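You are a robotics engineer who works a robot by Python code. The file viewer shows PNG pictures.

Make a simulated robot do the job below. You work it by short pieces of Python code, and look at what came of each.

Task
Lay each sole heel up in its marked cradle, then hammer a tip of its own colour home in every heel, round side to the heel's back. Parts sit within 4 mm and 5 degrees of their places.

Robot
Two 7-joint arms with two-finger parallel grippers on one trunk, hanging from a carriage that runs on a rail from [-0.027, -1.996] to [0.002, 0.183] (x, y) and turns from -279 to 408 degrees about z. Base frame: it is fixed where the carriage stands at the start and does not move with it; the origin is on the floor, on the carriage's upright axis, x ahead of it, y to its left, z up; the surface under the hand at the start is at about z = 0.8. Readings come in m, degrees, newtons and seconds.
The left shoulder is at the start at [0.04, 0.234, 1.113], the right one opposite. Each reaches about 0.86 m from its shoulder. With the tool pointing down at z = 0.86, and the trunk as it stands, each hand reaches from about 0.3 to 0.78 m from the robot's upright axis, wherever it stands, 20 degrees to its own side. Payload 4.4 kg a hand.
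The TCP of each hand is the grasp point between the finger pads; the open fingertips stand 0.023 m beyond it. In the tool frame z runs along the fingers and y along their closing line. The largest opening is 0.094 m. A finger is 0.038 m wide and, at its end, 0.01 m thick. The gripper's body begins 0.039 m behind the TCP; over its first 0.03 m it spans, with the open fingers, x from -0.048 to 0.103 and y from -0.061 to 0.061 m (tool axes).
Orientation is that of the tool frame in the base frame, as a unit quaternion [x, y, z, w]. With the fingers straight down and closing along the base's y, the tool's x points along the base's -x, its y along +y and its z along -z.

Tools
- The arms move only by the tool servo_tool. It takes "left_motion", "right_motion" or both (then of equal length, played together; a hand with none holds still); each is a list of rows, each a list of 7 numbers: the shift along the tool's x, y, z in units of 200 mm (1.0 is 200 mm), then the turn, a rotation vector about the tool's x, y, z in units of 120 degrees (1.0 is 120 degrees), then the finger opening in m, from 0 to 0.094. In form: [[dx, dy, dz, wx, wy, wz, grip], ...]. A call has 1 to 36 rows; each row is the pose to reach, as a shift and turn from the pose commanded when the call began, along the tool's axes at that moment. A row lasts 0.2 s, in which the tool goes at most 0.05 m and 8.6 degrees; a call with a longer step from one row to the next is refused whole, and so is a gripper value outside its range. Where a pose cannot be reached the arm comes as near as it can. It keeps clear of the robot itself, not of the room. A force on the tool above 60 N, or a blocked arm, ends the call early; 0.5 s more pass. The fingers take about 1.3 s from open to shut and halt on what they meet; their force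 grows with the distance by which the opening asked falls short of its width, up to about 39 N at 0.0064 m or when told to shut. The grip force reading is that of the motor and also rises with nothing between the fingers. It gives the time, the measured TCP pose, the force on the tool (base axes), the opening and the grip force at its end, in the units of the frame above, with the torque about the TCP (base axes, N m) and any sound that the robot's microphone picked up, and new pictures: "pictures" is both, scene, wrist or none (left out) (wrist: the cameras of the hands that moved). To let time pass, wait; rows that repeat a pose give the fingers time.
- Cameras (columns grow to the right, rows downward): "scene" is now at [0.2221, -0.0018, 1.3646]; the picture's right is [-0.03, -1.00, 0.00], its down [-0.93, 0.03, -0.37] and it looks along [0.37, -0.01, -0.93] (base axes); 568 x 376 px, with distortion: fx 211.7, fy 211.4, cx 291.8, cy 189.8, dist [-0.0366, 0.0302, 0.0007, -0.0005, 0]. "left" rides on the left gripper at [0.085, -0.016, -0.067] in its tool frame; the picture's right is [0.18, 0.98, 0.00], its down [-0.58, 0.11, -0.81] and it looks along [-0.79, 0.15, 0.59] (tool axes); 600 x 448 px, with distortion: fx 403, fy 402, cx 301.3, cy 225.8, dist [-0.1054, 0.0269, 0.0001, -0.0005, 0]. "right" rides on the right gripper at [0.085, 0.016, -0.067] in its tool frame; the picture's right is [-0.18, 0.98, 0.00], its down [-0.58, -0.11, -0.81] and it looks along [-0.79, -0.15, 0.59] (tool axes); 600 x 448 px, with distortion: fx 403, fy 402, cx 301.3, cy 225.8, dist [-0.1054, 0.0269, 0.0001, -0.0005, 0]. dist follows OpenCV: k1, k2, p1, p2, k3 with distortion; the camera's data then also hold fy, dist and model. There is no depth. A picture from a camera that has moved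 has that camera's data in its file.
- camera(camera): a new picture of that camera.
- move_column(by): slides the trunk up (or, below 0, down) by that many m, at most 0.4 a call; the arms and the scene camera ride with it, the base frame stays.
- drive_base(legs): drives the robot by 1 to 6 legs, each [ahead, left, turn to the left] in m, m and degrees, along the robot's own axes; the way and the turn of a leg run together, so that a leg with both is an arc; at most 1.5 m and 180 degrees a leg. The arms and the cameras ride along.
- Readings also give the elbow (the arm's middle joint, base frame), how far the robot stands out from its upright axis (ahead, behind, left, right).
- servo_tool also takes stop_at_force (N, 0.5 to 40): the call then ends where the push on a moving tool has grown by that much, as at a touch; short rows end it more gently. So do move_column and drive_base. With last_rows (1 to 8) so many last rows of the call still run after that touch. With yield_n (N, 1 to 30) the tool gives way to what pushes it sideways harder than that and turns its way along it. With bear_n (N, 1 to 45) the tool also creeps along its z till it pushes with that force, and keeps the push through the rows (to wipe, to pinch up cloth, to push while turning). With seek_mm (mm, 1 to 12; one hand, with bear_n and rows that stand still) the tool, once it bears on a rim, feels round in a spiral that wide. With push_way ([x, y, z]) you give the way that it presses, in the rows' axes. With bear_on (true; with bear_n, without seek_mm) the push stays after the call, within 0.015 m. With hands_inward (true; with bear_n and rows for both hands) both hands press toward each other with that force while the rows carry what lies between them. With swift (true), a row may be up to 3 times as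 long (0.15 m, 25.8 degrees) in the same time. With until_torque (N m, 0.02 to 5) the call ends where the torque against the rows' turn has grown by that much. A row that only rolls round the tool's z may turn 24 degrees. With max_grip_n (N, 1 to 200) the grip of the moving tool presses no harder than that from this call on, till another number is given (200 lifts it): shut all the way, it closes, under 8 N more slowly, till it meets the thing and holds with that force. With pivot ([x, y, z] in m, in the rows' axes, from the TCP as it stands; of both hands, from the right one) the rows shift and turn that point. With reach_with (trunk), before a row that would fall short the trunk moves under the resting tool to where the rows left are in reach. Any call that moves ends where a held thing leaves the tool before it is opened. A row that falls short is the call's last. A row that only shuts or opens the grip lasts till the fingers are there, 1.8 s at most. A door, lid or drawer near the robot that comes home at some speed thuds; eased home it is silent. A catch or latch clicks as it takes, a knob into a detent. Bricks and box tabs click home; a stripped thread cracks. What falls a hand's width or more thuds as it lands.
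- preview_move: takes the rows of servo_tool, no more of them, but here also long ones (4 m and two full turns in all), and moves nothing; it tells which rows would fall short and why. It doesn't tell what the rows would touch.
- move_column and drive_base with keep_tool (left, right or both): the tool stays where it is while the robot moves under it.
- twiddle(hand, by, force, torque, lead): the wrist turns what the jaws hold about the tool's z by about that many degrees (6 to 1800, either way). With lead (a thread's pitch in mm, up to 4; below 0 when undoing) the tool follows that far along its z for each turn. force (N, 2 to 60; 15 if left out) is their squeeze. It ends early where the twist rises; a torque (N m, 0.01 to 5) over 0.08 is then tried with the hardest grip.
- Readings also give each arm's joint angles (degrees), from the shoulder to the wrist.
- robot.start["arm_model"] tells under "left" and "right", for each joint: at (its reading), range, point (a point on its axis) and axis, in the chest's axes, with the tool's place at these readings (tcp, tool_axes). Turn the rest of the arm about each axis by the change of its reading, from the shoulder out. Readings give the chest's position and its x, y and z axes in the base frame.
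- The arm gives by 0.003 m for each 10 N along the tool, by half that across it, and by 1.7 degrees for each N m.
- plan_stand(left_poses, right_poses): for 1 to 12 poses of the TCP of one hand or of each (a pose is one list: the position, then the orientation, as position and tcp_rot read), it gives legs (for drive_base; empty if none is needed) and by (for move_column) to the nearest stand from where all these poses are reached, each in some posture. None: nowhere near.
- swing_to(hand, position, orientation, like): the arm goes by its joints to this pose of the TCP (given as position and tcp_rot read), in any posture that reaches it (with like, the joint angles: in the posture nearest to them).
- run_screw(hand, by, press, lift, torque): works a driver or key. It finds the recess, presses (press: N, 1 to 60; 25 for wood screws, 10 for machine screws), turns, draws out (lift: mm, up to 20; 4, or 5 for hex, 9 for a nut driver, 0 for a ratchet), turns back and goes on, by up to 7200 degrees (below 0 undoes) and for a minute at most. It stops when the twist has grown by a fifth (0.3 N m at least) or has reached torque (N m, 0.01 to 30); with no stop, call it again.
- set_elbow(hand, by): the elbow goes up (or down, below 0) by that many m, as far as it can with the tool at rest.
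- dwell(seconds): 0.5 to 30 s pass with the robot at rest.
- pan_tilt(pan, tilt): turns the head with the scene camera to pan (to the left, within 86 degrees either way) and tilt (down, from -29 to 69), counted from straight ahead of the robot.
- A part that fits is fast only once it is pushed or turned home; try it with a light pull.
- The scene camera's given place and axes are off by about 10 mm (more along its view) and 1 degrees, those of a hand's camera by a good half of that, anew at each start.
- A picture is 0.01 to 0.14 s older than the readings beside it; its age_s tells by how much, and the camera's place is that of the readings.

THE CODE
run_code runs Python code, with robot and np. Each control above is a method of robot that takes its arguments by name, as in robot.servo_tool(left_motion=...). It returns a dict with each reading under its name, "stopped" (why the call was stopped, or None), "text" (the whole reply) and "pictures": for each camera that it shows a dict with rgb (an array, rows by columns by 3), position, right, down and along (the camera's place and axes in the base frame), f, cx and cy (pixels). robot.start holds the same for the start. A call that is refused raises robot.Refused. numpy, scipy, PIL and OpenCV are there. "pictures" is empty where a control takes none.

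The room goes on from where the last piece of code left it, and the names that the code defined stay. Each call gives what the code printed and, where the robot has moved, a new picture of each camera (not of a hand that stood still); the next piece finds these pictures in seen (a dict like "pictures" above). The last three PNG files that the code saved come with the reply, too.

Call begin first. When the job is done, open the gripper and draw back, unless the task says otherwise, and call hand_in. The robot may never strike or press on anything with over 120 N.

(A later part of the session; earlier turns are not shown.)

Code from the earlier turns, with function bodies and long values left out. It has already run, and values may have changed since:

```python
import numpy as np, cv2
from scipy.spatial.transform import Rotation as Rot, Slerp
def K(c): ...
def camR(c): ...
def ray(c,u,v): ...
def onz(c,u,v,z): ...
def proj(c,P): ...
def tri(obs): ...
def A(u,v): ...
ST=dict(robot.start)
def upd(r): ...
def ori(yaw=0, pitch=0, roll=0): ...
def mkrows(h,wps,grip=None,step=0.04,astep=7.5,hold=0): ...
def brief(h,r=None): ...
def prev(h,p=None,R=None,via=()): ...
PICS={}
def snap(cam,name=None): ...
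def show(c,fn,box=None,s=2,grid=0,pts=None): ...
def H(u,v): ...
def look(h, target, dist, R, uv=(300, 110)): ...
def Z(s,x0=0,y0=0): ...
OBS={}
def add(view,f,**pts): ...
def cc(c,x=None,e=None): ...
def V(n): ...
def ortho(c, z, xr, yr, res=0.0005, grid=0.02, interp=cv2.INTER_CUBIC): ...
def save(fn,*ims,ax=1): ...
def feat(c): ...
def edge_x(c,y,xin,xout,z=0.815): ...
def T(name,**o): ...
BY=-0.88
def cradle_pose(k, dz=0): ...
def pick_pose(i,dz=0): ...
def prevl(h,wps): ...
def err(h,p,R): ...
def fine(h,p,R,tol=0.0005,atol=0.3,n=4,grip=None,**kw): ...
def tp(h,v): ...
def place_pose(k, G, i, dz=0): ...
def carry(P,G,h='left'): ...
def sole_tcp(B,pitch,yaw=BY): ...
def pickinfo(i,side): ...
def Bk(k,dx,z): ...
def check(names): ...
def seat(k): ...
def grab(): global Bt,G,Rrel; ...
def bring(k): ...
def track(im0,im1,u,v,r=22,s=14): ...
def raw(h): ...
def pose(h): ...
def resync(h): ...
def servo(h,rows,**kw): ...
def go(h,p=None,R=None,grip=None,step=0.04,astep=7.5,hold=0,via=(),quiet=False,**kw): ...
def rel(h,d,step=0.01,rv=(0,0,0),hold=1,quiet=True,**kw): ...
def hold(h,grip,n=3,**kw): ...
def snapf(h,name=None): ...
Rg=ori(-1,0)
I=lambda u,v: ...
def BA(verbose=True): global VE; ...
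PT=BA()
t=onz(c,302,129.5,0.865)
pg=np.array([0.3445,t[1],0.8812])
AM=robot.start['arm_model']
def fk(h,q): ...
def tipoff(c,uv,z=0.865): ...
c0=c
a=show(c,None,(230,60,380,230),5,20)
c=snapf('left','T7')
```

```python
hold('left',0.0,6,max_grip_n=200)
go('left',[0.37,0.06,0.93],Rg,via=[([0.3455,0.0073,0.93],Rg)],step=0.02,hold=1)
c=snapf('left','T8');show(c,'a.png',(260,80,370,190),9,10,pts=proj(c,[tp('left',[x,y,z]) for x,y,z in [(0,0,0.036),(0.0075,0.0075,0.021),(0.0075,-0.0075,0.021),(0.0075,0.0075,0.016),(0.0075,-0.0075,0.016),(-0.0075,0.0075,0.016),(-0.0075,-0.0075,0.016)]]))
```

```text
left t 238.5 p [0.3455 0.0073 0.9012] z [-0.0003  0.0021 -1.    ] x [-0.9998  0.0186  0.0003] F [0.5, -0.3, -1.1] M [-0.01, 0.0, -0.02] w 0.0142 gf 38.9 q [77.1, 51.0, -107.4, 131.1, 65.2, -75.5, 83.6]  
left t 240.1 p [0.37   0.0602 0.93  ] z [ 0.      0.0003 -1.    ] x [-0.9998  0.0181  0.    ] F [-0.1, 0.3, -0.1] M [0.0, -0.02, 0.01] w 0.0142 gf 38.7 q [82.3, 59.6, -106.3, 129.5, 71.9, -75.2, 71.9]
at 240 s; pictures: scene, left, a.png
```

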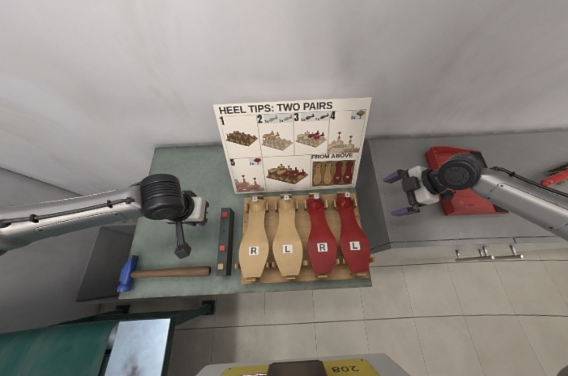

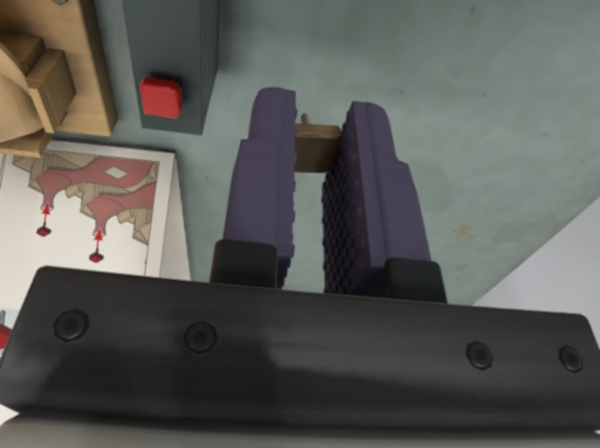

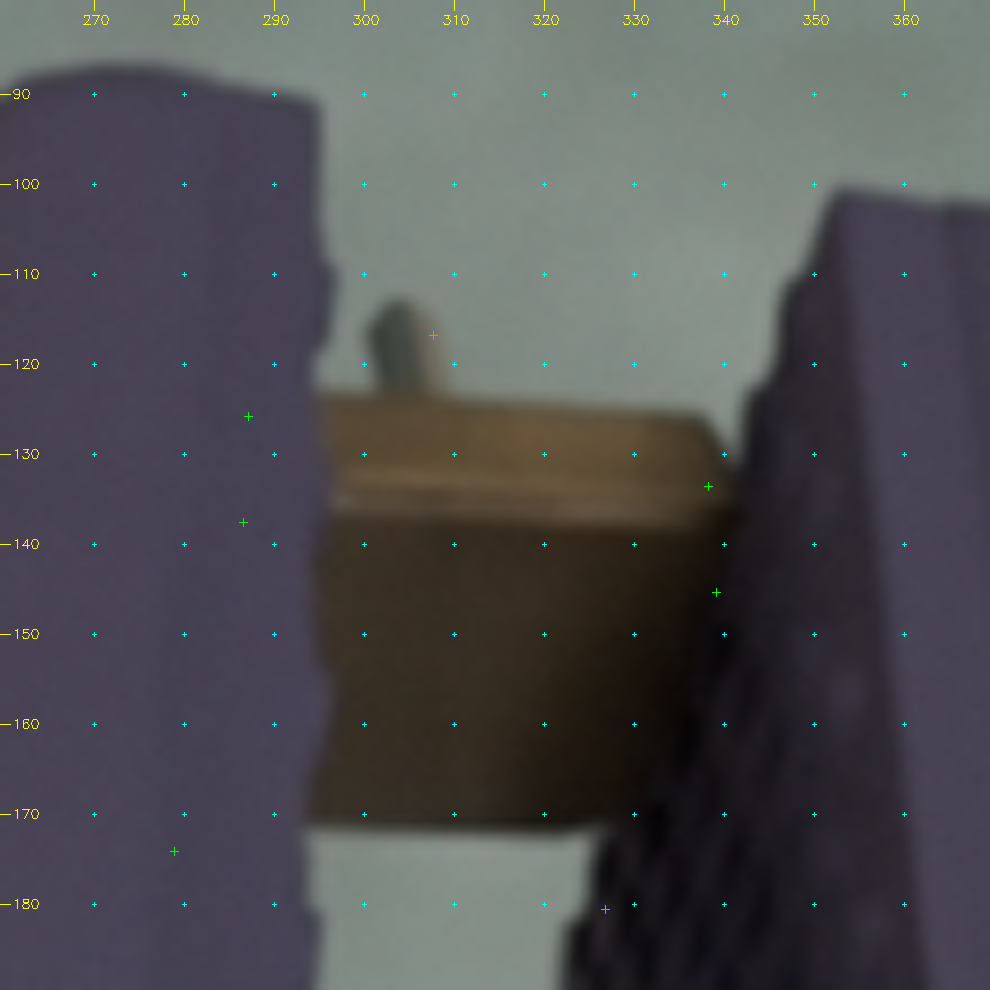

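```python
HOLE={k:PT['h%d'%k].copy() for k in(1,2,3,4)}
Ri=ori(BY,0,7)
PIN=np.array([0.0007,-0.0010,0.036])
go('left',HOLE[1]+[0,0,0.025]-Ri.apply(PIN),Ri,via=[([0.38,0.04,0.97],Rg),([0.43,-0.08,0.97],Ri)],step=0.025,hold=1)
Rv=ori(90,30);pv=np.array([0.415,-0.205,0.94])
r=prev('right',pv,Rv,via=[([0.41,-0.50,0.97],Rv),([0.41,-0.25,0.97],Rv)])
if 'every row' in r['text']:
    go('right',pv,Rv,via=[([0.41,-0.50,0.97],Rv),([0.41,-0.25,0.97],Rv)],step=0.03,hold=1)
c=snapf('right','I1');u,v=proj(c,HOLE[1]+[0,0,0.02])[0];show(c,'a.png',(u-55,v-55,u+55,v+55),9,10,pts=proj(c,[HOLE[1],tp('left',PIN)]))
c=snapf('left','I2');show(c,'b.png',(250,50,370,170),8,10,pts=proj(c,[HOLE[1],tp('left',PIN)]))
```

```text
left t 242.6 p [ 0.4329 -0.0944  0.945 ] z [ 0.0015  0.1212 -0.9926] x [-0.9999  0.0149  0.0003] F [-0.5, 0.3, 0.3] M [0.01, 0.0, 0.02] w 0.0142 gf 38.4 q [84.0, 29.0, -103.8, 112.5, 78.0, -83.7, 84.9]  
every row is in reach
right t 245.8 p [ 0.4148 -0.2049  0.9412] z [ 0.0012  0.4998 -0.8661] x [ 0.001  -0.8661 -0.4998] F [-0.3, -0.9, 0.1] M [0.02, 0.0, -0.01] w 0.0939 gf 0.0 q [60.7, 32.3, -80.1, 115.2, 70.8, -65.1, -11.5]
at 246 s; pictures: scene, right, left, a.png, b.png
```

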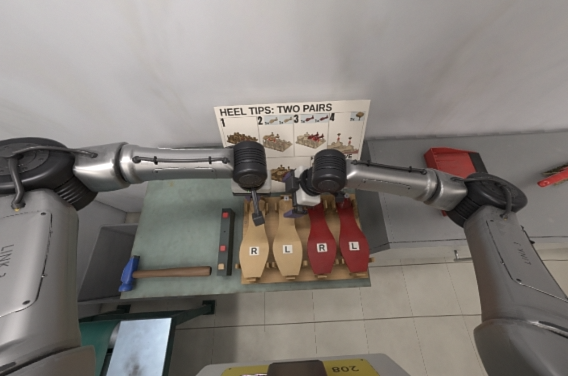

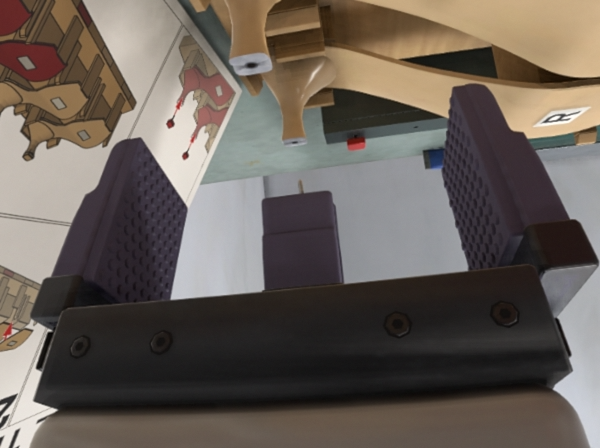

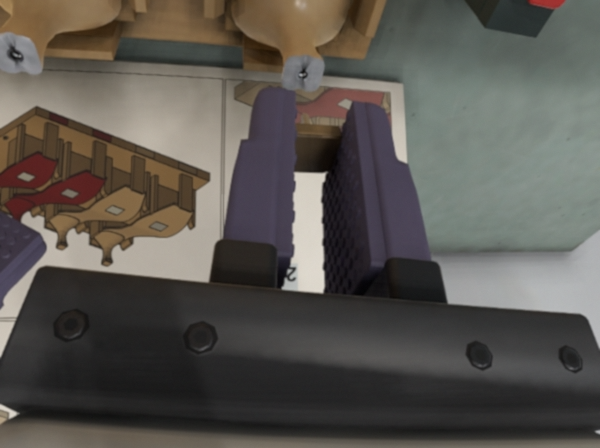

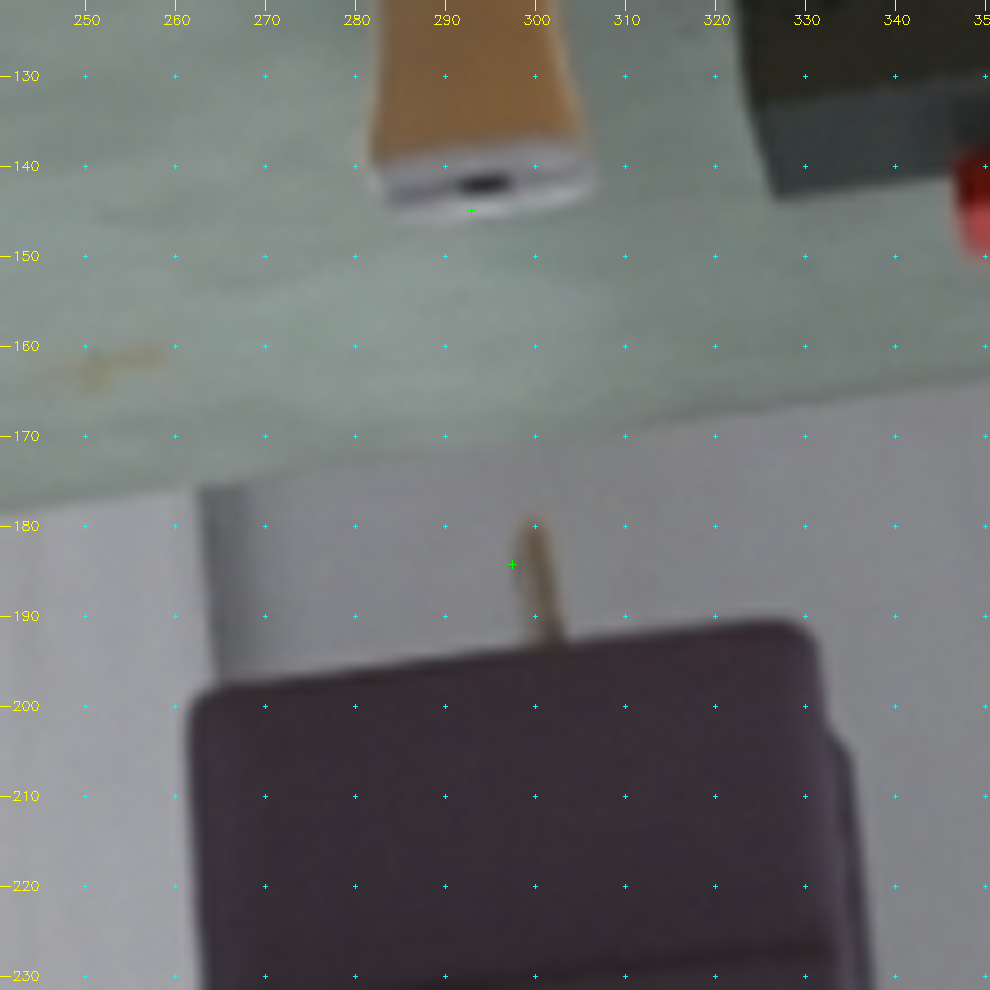

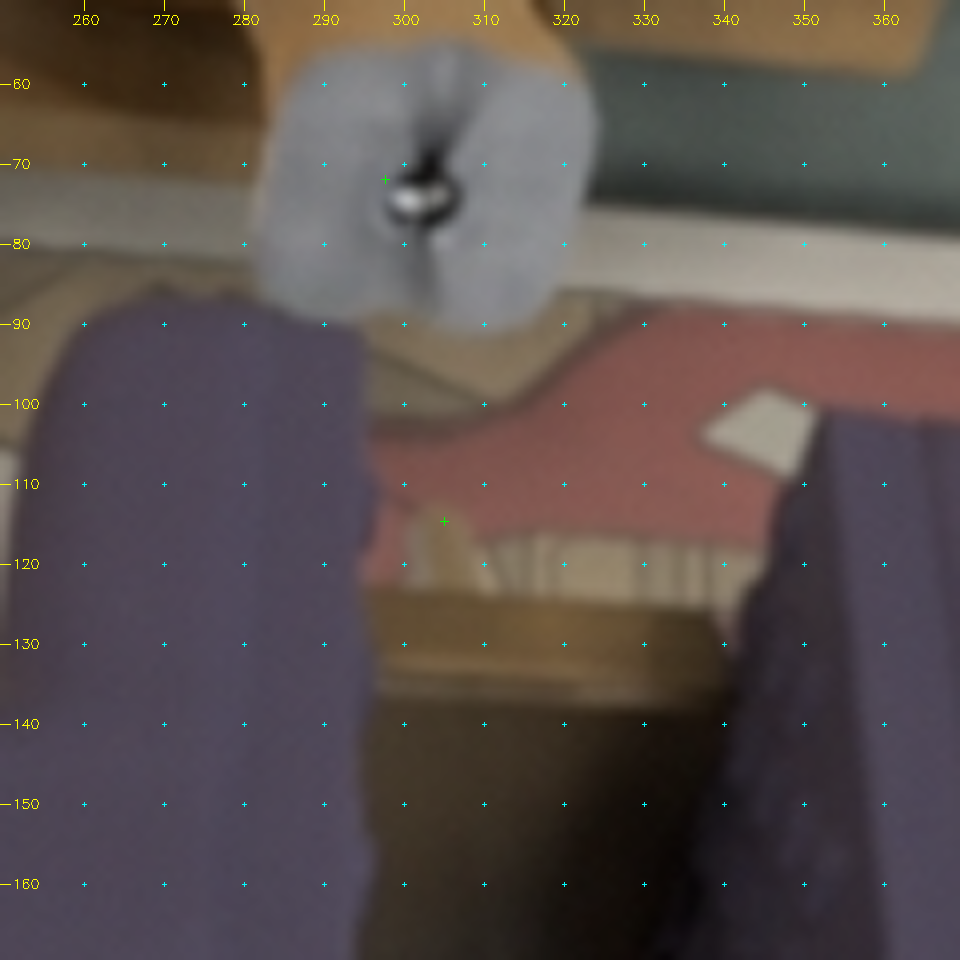

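```python
def offs(hl,hr,pl,pr,L='I2',Rr='I1'):
    cl,cr=cc(PICS[L]),cc(PICS[Rr])
    h,e1=tri([(cl,*hl),(cr,*hr)]); p,e2=tri([(cl,*pl),(cr,*pr)])
    print('hole',h,e1,'pin',p,e2,'hole-pin mm',np.round((h-p)*1000,2)); return h-p
def views(k,r=32):
    c=snapf('right','I1');u,v=np.round(proj(c,HOLE[k]+[0,0,0.006])[0]);a=show(c,None,(u-r,v-r,u+r,v+r),12,10)
    c=snapf('left','I2');u,v=305,112;b=show(c,None,(u-r,v-r,u+r,v+r),12,10)
    save('a.png',a,b)
d=offs((302.5,74.5),(294.3,142),(304,115),(299.6,179.3))
rel('left',d+[0,0,0.005],step=0.003,quiet=False)
views(1)
```

```text
hole [ 0.4329 -0.0888  0.8832] [array([ 0.1, -3.7]), array([-1.6,  1.5])] pin [ 0.4318 -0.0912  0.9075] [array([ 0.1, -4.9]), array([-1.8,  1.9])] hole-pin mm [  1.15   2.49 -24.23]
left t 247.5 p [ 0.4342 -0.0919  0.9257] z [ 0.0014  0.1208 -0.9927] x [-0.9999  0.0152  0.0005] F [0.4, -0.7, 0.0] M [-0.01, -0.02, -0.02] w 0.0142 gf 38.6 q [82.1, 29.0, -104.8, 111.1, 75.9, -82.3, 84.2]
at 248 s; pictures: scene, left, a.png
```

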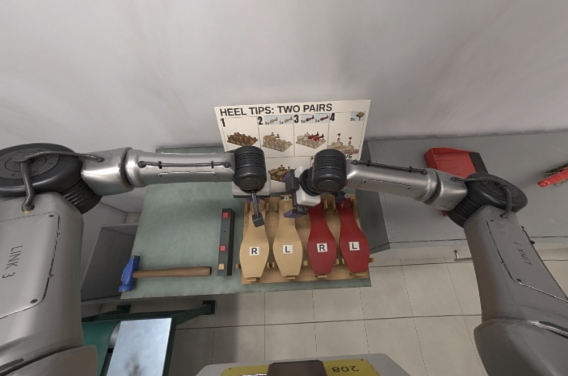

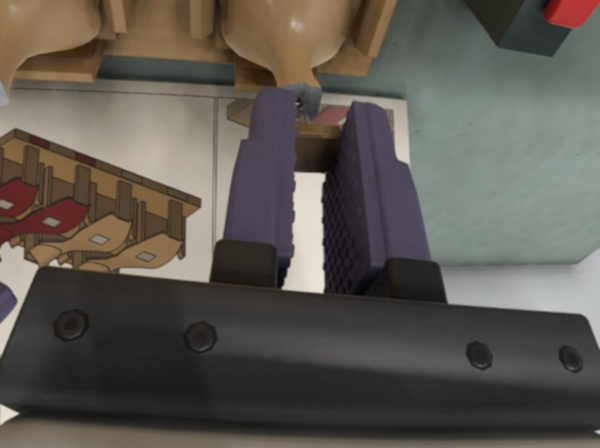

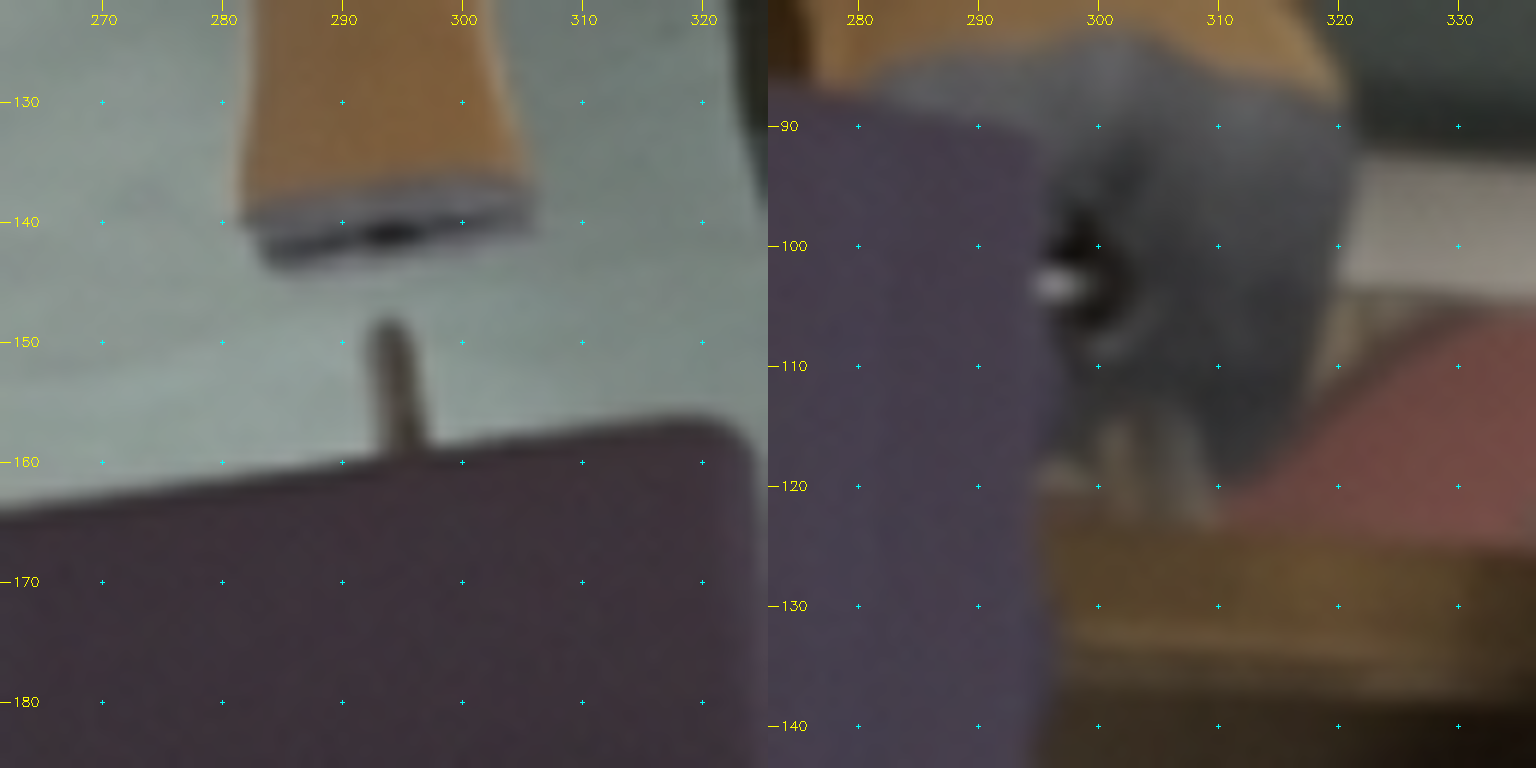

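```python
d=offs((298.3,103.3),(293.7,141),(304,115),(293.8,148.5))
rel('left',d+[0,0,0.0015],step=0.001,quiet=False,hold=2)
views(1)
```

```text
hole [ 0.4329 -0.0902  0.8831] [array([-0.1, -3.8]), array([-1.4,  1.5])] pin [ 0.4337 -0.0887  0.8875] [array([-0.1, -4.7]), array([-1.7,  1.9])] hole-pin mm [-0.83 -1.56 -4.39]
left t 248.8 p [ 0.4336 -0.0934  0.9226] z [ 0.0013  0.1206 -0.9927] x [-0.9999  0.0153  0.0006] F [-0.3, -0.4, 0.1] M [-0.03, 0.01, -0.02] w 0.0142 gf 38.9 q [81.8, 28.8, -104.8, 110.9, 75.6, -82.2, 84.2]
at 249 s; pictures: scene, a.png
```

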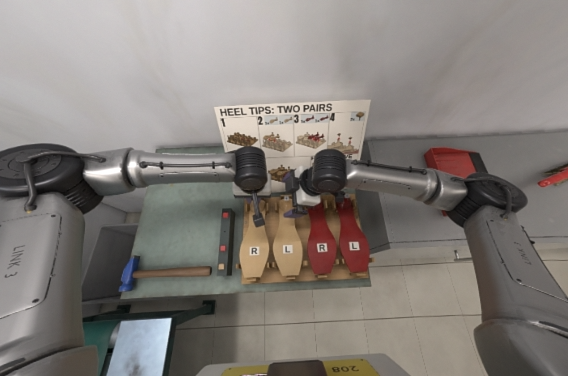

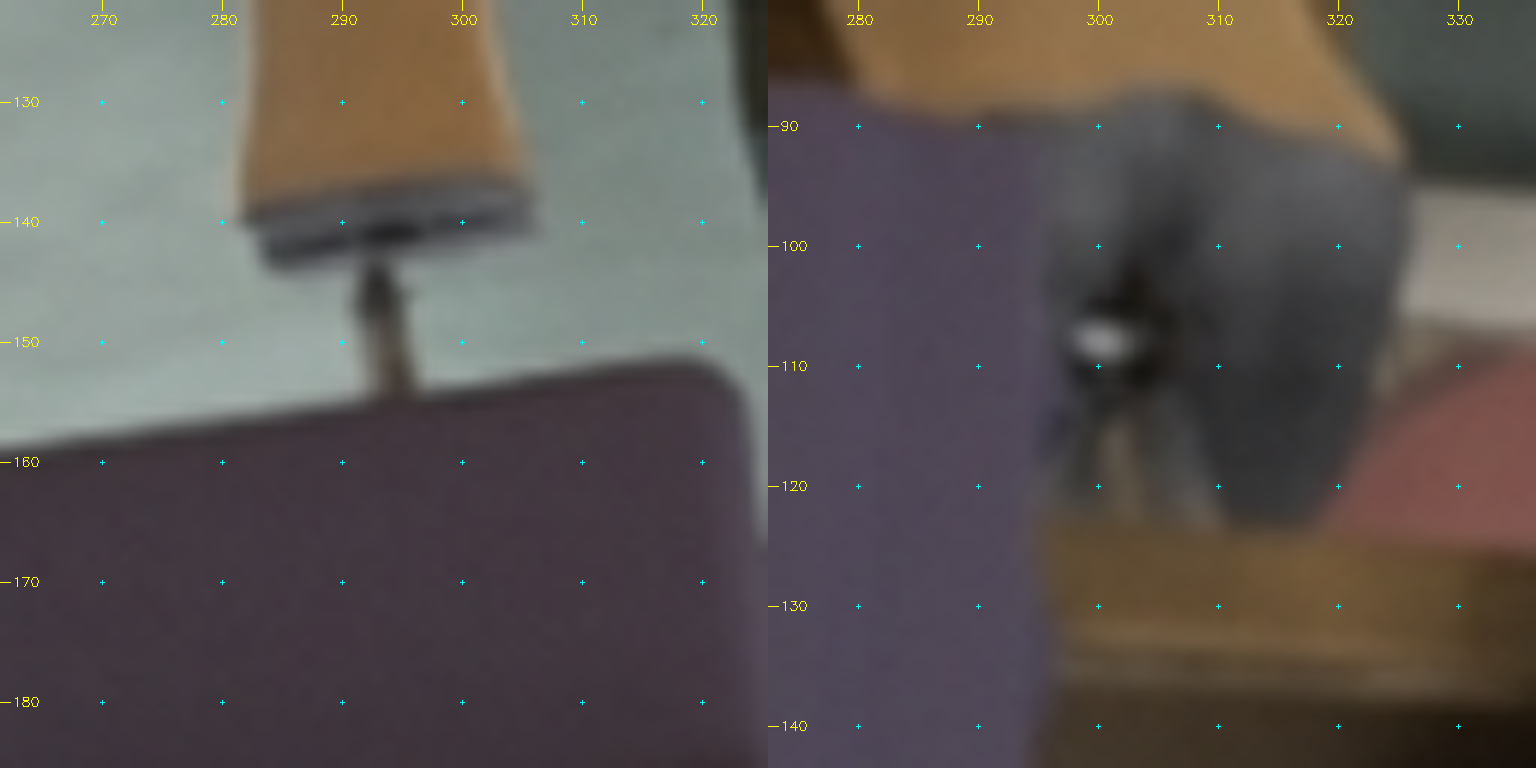

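```python
d=offs((302.3,108),(293.5,141),(304,115),(292.7,143))
rel('left',[d[0],d[1],-0.0003],step=0.001,hold=1)
r=rel('left',[0,0,-0.003],step=0.0005,quiet=False,hold=2,stop_at_force=4)
print(raw('left')[0])
views(1)
```

```text
hole [ 0.4325 -0.0906  0.8828] [array([-0.1, -2.1]), array([-0.8,  0.8])] pin [ 0.4336 -0.09    0.8842] [array([-0.1, -3.8]), array([-1.3,  1.5])] hole-pin mm [-1.09 -0.59 -1.34]
left t 251.5 p [ 0.4325 -0.0936  0.9195] z [ 0.0012  0.1204 -0.9927] x [-0.9999  0.0155  0.0007] F [-0.2, -0.9, 1.3] M [-0.03, 0.0, -0.02] w 0.0142 gf 39.2 q [81.5, 28.9, -104.9, 111.0, 75.3, -82.1, 84.4]  
[ 0.4319 -0.0931  0.9201]
at 252 s; pictures: scene, a.png
```

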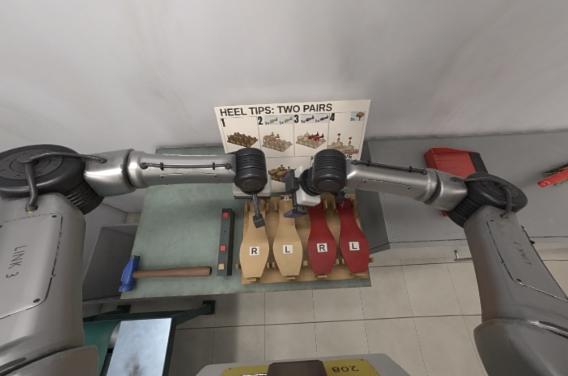

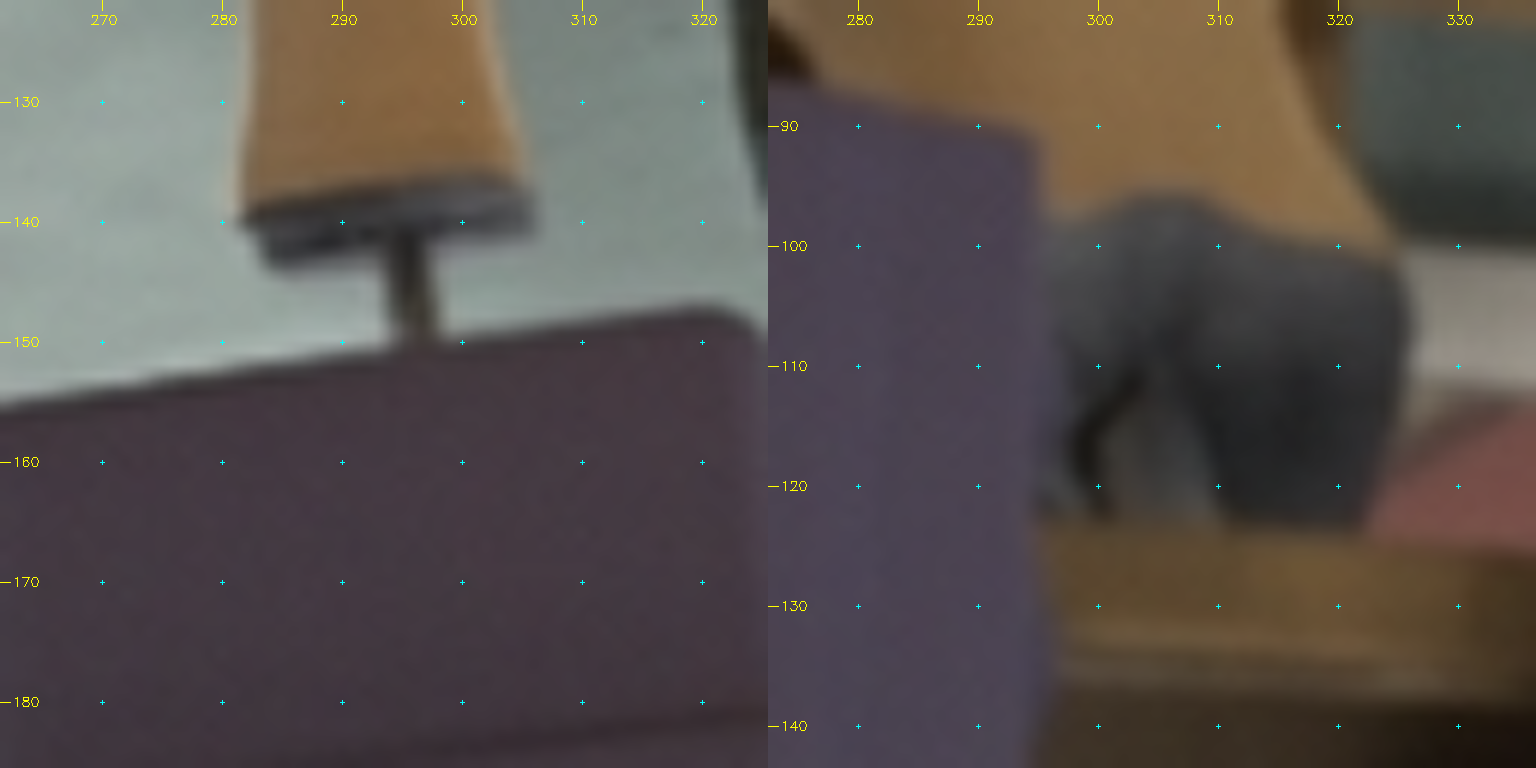

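```python
rel('left',[0.0007,-0.0005,0],step=0.001,hold=2,quiet=False)
r=rel('left',[0,0,-0.003],step=0.0005,quiet=False,hold=3,stop_at_force=6)
print(raw('left')[0])
views(1)
```

```text
left t 252.2 p [ 0.4332 -0.0939  0.9196] z [ 0.0012  0.1203 -0.9927] x [-0.9999  0.0153  0.0007] F [-0.5, 1.0, -1.3] M [0.02, -0.01, -0.02] w 0.0142 gf 39.3 q [81.5, 28.8, -104.9, 110.8, 75.3, -82.1, 84.2]  
left t 254.4 p [ 0.4332 -0.0938  0.9166] z [ 0.0011  0.1202 -0.9927] x [-0.9999  0.0154  0.0007] F [-0.2, -0.4, 0.8] M [0.01, -0.05, 0.0] w 0.0142 gf 39.2 q [81.2, 28.8, -105.0, 110.7, 74.9, -81.9, 84.3]  
[ 0.4333 -0.093   0.9168]
at 254 s; pictures: scene, left, a.png
```

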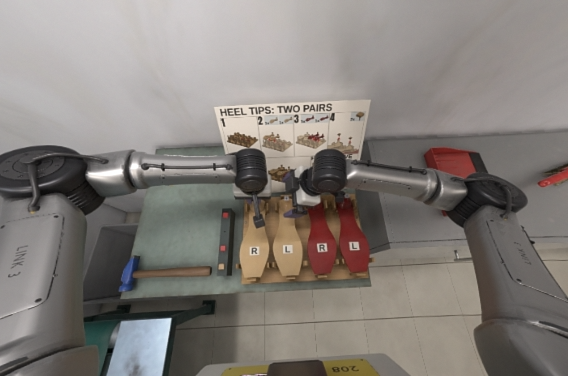

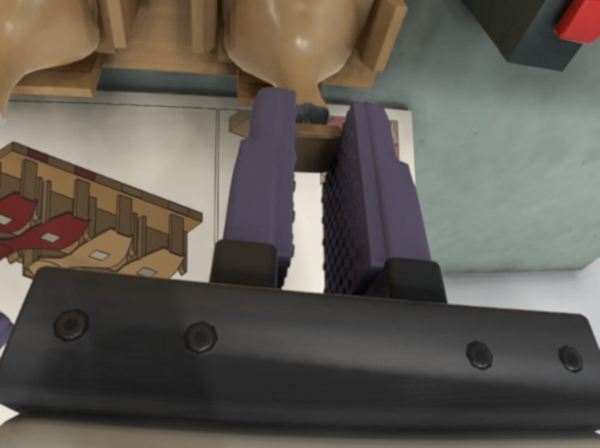

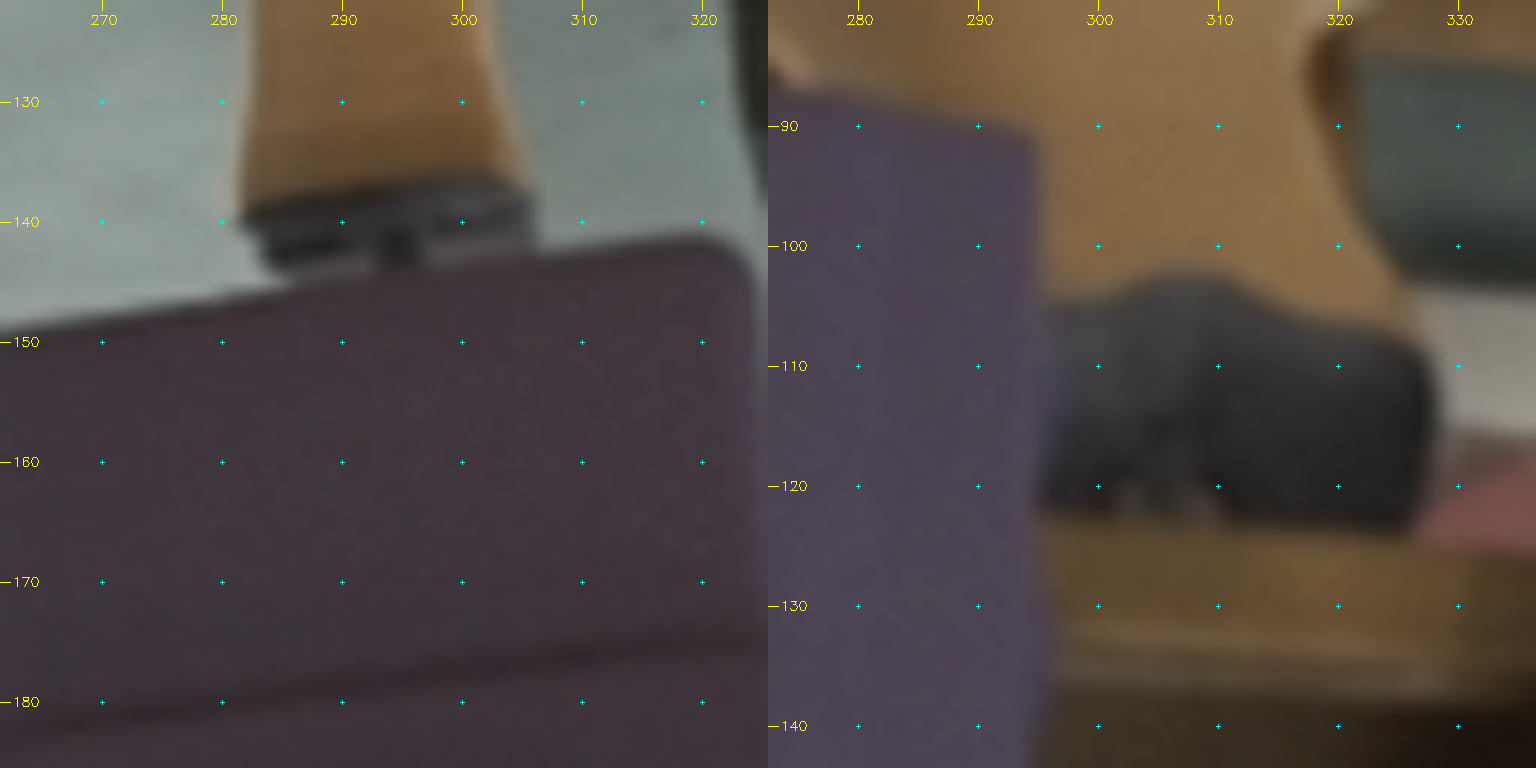

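```python
z0=pose('left')[0][2]
r=rel('left',[0,0,-0.006],step=0.0005,quiet=False,hold=3,stop_at_force=8)
print(raw('left')[0],r['text'][-300:])
views(1)
```

```text
left t 257.8 p [ 0.4333 -0.0937  0.9104] z [ 0.0011  0.1202 -0.9928] x [-0.9999  0.0155  0.0008] F [-0.8, 0.1, 0.1] M [0.02, 0.0, -0.01] w 0.0142 gf 39.3 q [80.5, 28.4, -105.2, 110.0, 74.3, -81.5, 84.2]  
[ 0.434  -0.0935  0.9095] ool's z of: [260.0, -90.0]
trunk travel left (down, up): [-0.366, 0.404]
robot x, y, heading: [-0.0034, -0.1891, -0.1]
stands out: [0.484, 0.094, 0.456, 0.477]
chest position: [-0.0022, -0.1903, 1.2304]
chest axes: [[1.0, -0.003, 0.0], [0.003, 1.0, 0.0], [0.0, 0.0, 1.0]]
head pan, tilt: [-1.7, 68.3]
at 258 s; pictures: scene, left, a.png
```

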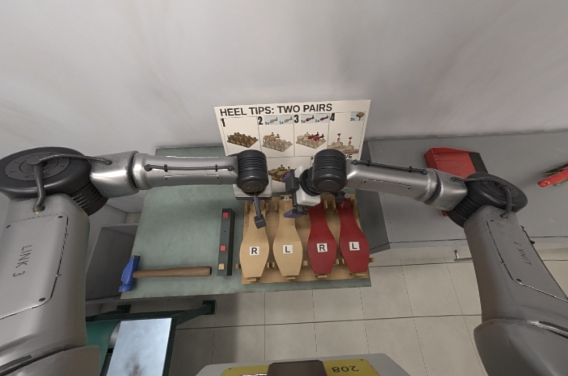

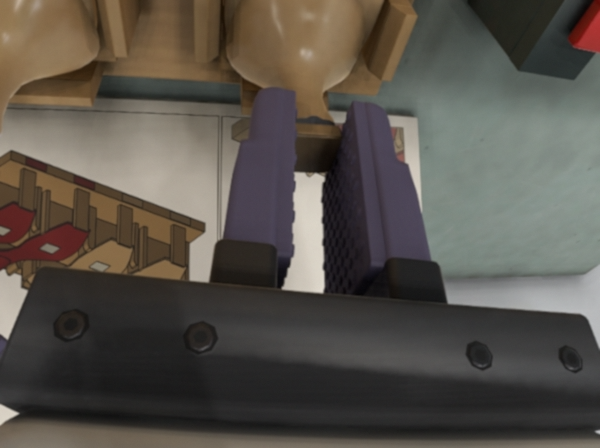

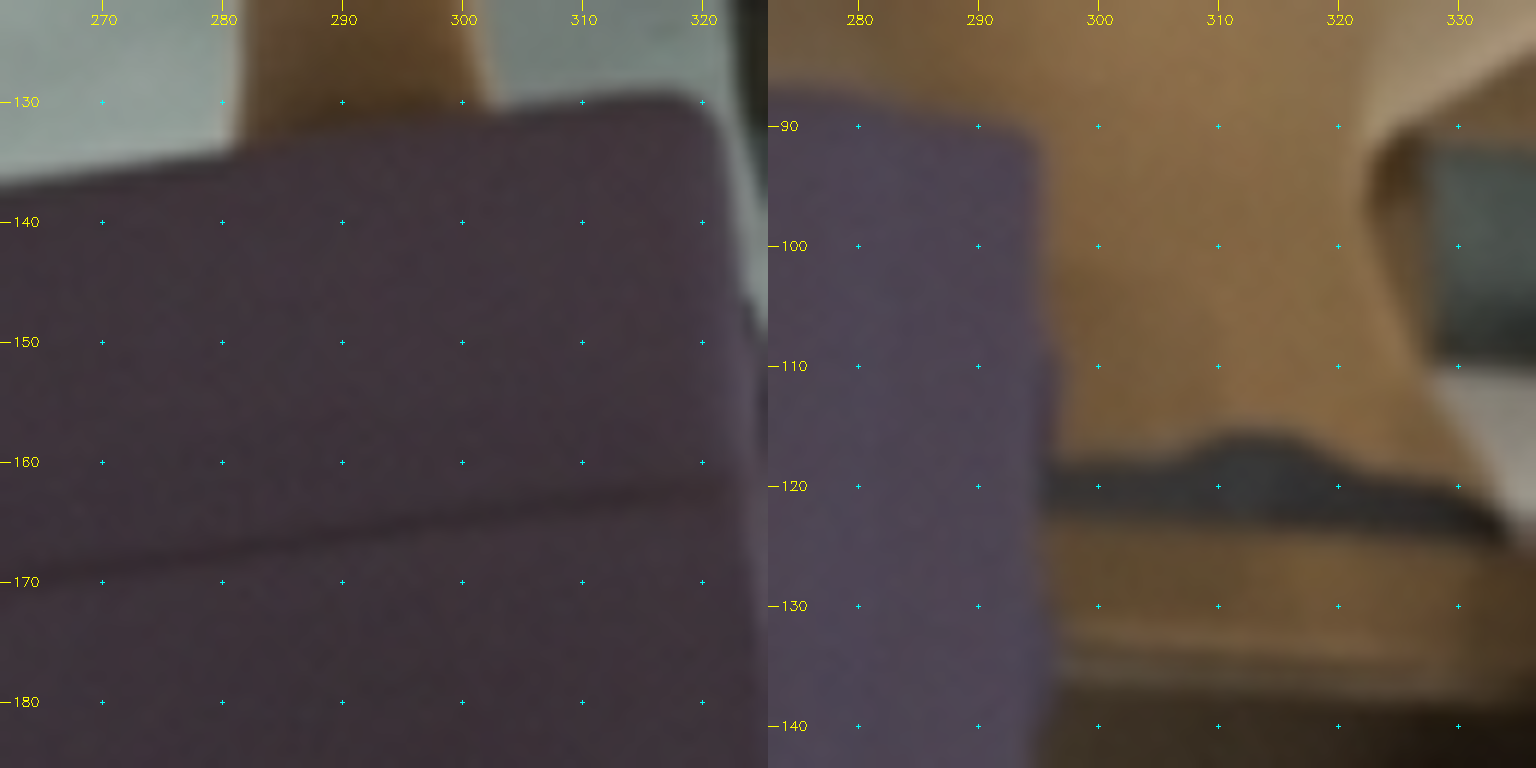

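```python
for i in range(3):
    r=rel('left',[0,0,-0.0008],step=0.0004,quiet=False,hold=4)
    if r['left_ft_force'][2]>4: break
views(1)
```

```text
left t 259.3 p [ 0.4333 -0.0937  0.9096] z [ 0.0011  0.1202 -0.9928] x [-0.9999  0.0155  0.0008] F [-0.2, 0.8, -0.6] M [0.0, 0.0, -0.01] w 0.0142 gf 38.8 q [80.5, 28.4, -105.2, 110.0, 74.3, -81.5, 84.2]  
left t 260.8 p [ 0.4332 -0.0937  0.9091] z [ 0.0011  0.1201 -0.9928] x [-0.9999  0.0155  0.0008] F [0.2, 0.3, -0.1] M [0.0, 0.01, -0.01] w 0.0142 gf 39.1 q [80.4, 28.4, -105.3, 110.1, 74.2, -81.5, 84.3]  
left t 262.3 p [ 0.4331 -0.0937  0.9085] z [ 0.0011  0.1201 -0.9928] x [-0.9999  0.0156  0.0008] F [-0.1, -0.4, 1.9] M [0.01, 0.02, 0.0] w 0.0142 gf 39.1 q [80.4, 28.4, -105.3, 110.0, 74.2, -81.5, 84.3]
at 262 s; pictures: scene, a.png
```

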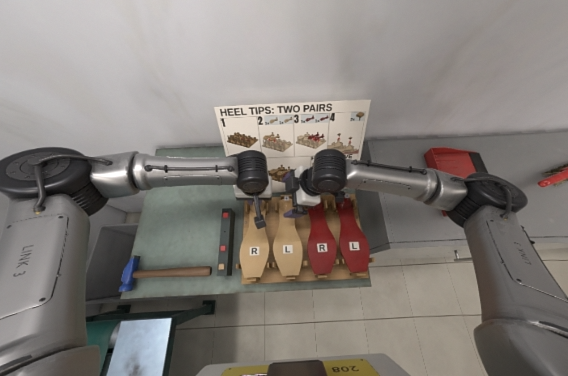

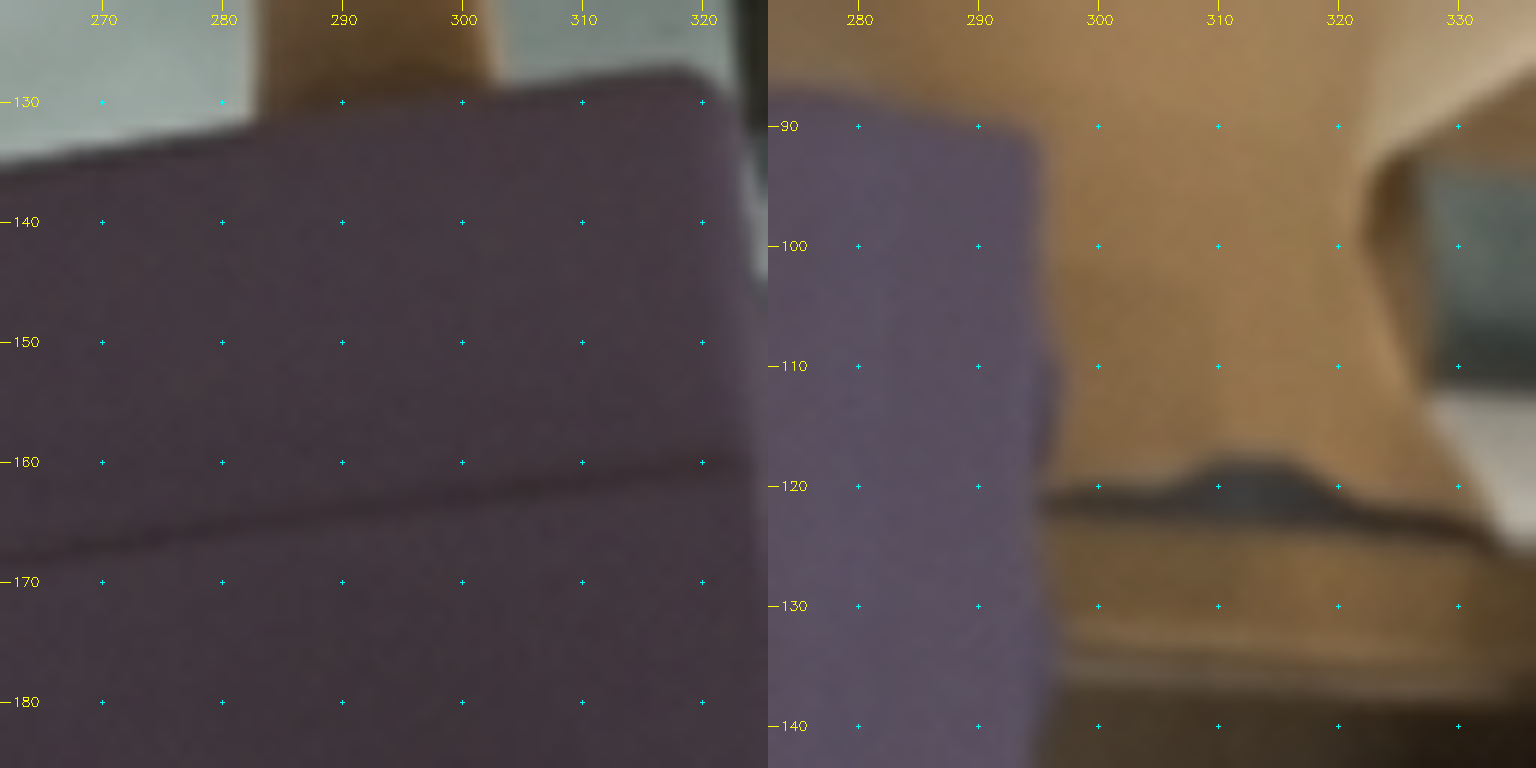

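```python
for i in range(3):
    r=rel('left',[0,0,-0.0008],step=0.0004,quiet=False,hold=4)
    if r['left_ft_force'][2]>5: break
c=snapf('left');a=show(c,None,(273,90,347,180),9,10)
rel('left',[0,0,0.001],step=0.0005,quiet=False,hold=2)
hold('left',0.03,4)
c=snapf('left');b=show(c,None,(273,90,347,180),9,10);save('b.png',a,b)
rel('left',[0,0,0.03],step=0.005,quiet=False)
c=snapf('right','I1');show(c,'a.png',(262,110,326,174),12,10)
```

```text
left t 263.8 p [ 0.4331 -0.0937  0.9077] z [ 0.0011  0.1201 -0.9928] x [-0.9999  0.0156  0.0008] F [-1.4, 0.6, 2.5] M [-0.03, -0.01, -0.05] w 0.0142 gf 38.9 q [80.4, 28.4, -105.3, 110.0, 74.2, -81.5, 84.2]  
left t 265.3 p [ 0.4333 -0.0936  0.9071] z [ 0.0008  0.12   -0.9928] x [-0.9999  0.0156  0.0011] F [-2.2, 0.1, 6.5] M [0.0, 0.02, 0.01] w 0.0142 gf 39.2 q [80.3, 28.3, -105.2, 109.8, 74.3, -81.5, 84.0]  
left t 266.4 p [ 0.4333 -0.0936  0.9081] z [ 0.0008  0.12   -0.9928] x [-0.9999  0.0156  0.0011] F [-0.5, 0.1, 2.0] M [-0.02, 0.01, 0.01] w 0.0142 gf 39.2 q [80.3, 28.4, -105.2, 109.9, 74.2, -81.5, 84.1]  
left t 267.8 p [ 0.4336 -0.0937  0.9079] z [ 0.0008  0.12   -0.9928] x [-0.9999  0.0157  0.0011] F [-0.6, 0.8, 0.5] M [0.0, 0.02, 0.06] w 0.0297 gf 0.1 q [80.2, 28.3, -105.2, 109.8, 74.1, -81.4, 84.1]  
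left t 269.6 p [ 0.4337 -0.094   0.9378] z [ 0.0008  0.12   -0.9928] x [-0.9999  0.0154  0.0011] F [-0.3, 0.1, 0.5] M [0.0, -0.01, 0.01] w 0.0297 gf 0.1 q [82.6, 29.0, -103.3, 111.8, 76.9, -83.8, 84.4]
at 270 s; pictures: scene, left, b.png, a.png
```

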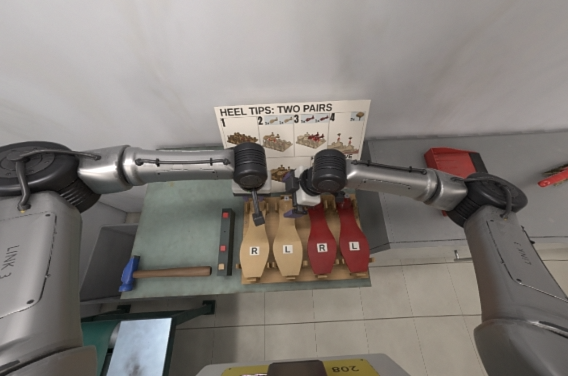

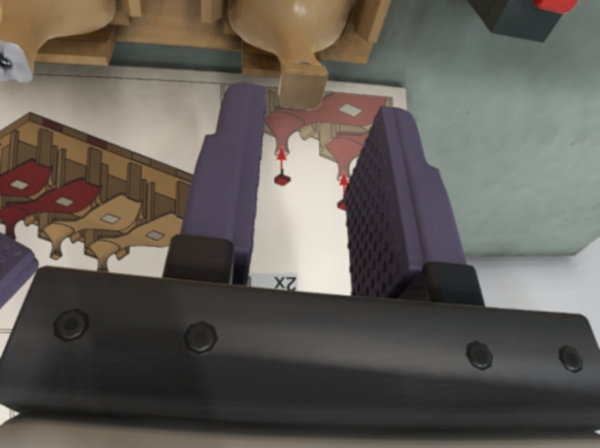

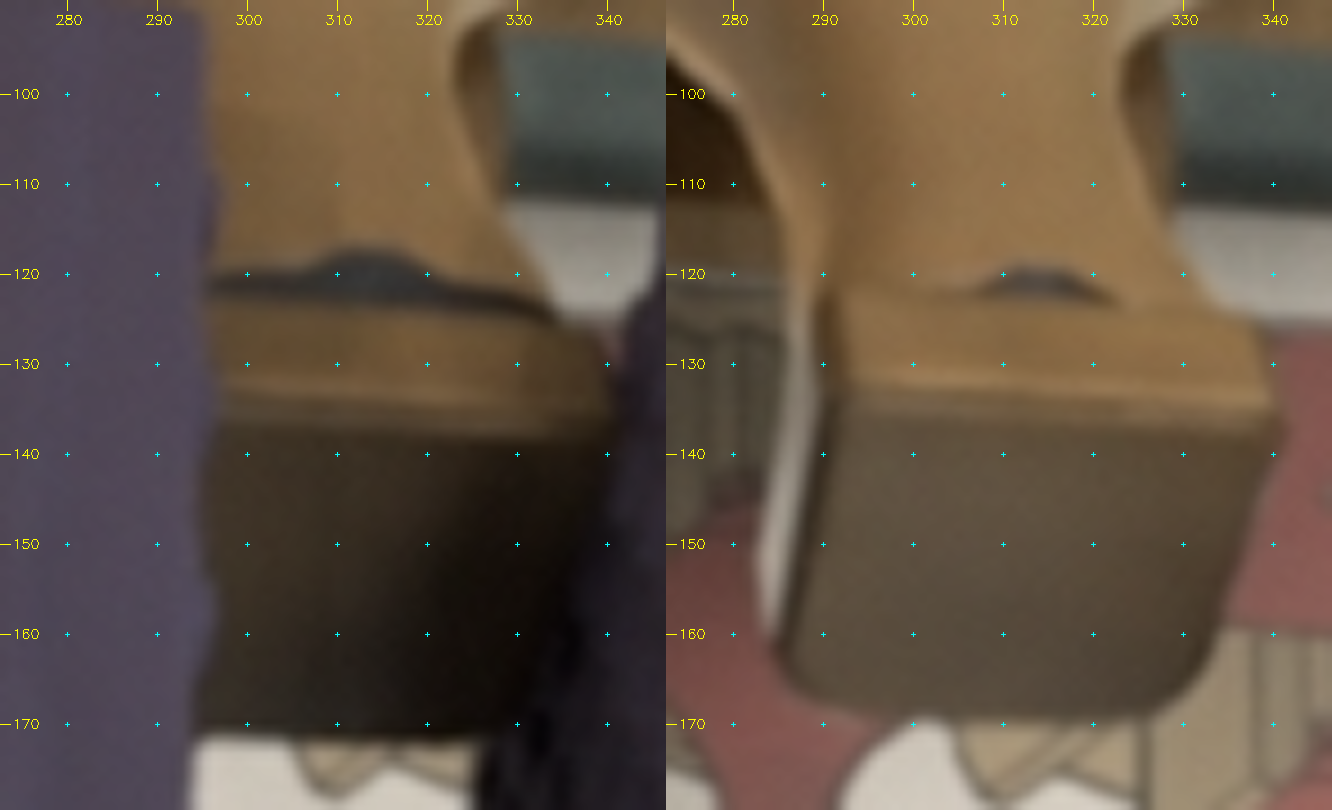

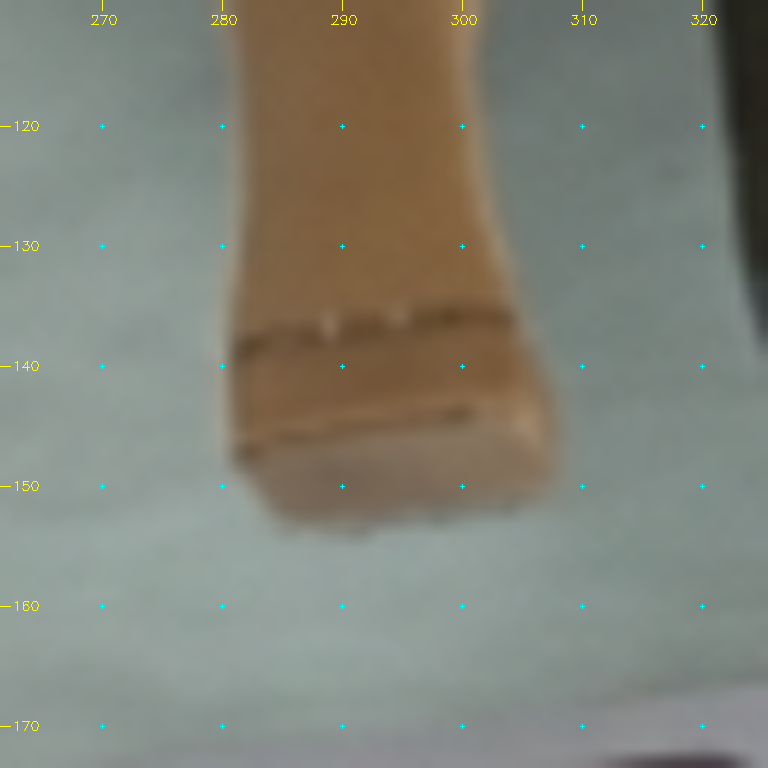

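```python
R=ori(-90,35)
go('right',[0.415,-0.30,0.94],Rv,step=0.03,hold=1)
go('left',[0.425,-0.03,0.94],R,grip=0.094,via=[([0.42,-0.07,0.99],ori(-30,0)),([0.42,-0.03,0.98],ori(-90,20))])
go('left',[0.428,-0.052,0.8835],R,step=0.01,hold=1,stop_at_force=4)
c=snapf('left','J1');print(c['position']);u,v=np.round(proj(c,HOLE[1])[0]);show(c,'a.png',(u-50,v-40,u+50,v+40),12,10)
```

```text
right t 271.0 p [ 0.4155 -0.2998  0.941 ] z [ 0.     0.5   -0.866] x [-0.    -0.866 -0.5  ] F [0.7, 0.5, -0.2] M [0.03, 0.04, -0.04] w 0.0939 gf 0.0 q [58.9, 46.7, -77.6, 119.3, 77.5, -62.7, -22.7]  
left t 274.3 p [ 0.4247 -0.0297  0.9397] z [ 0.0002 -0.5743 -0.8186] x [ 0.001   0.8186 -0.5743] F [0.5, -0.5, 0.2] M [0.0, -0.01, 0.01] w 0.0937 gf 0.0 q [73.7, 55.5, -97.8, 117.3, 91.7, -45.0, -35.6]  
left t 277.1 p [ 0.4279 -0.0518  0.8835] z [ 0.0001 -0.5736 -0.8192] x [ 0.0008  0.8192 -0.5736] F [0.2, 1.1, 0.8] M [0.0, 0.0, 0.02] w 0.0937 gf 0.0 q [69.3, 50.2, -100.7, 112.1, 86.6, -40.0, -34.6]  
[0.4112 0.0553 0.8927]
at 277 s; pictures: scene, right, left, a.png
```

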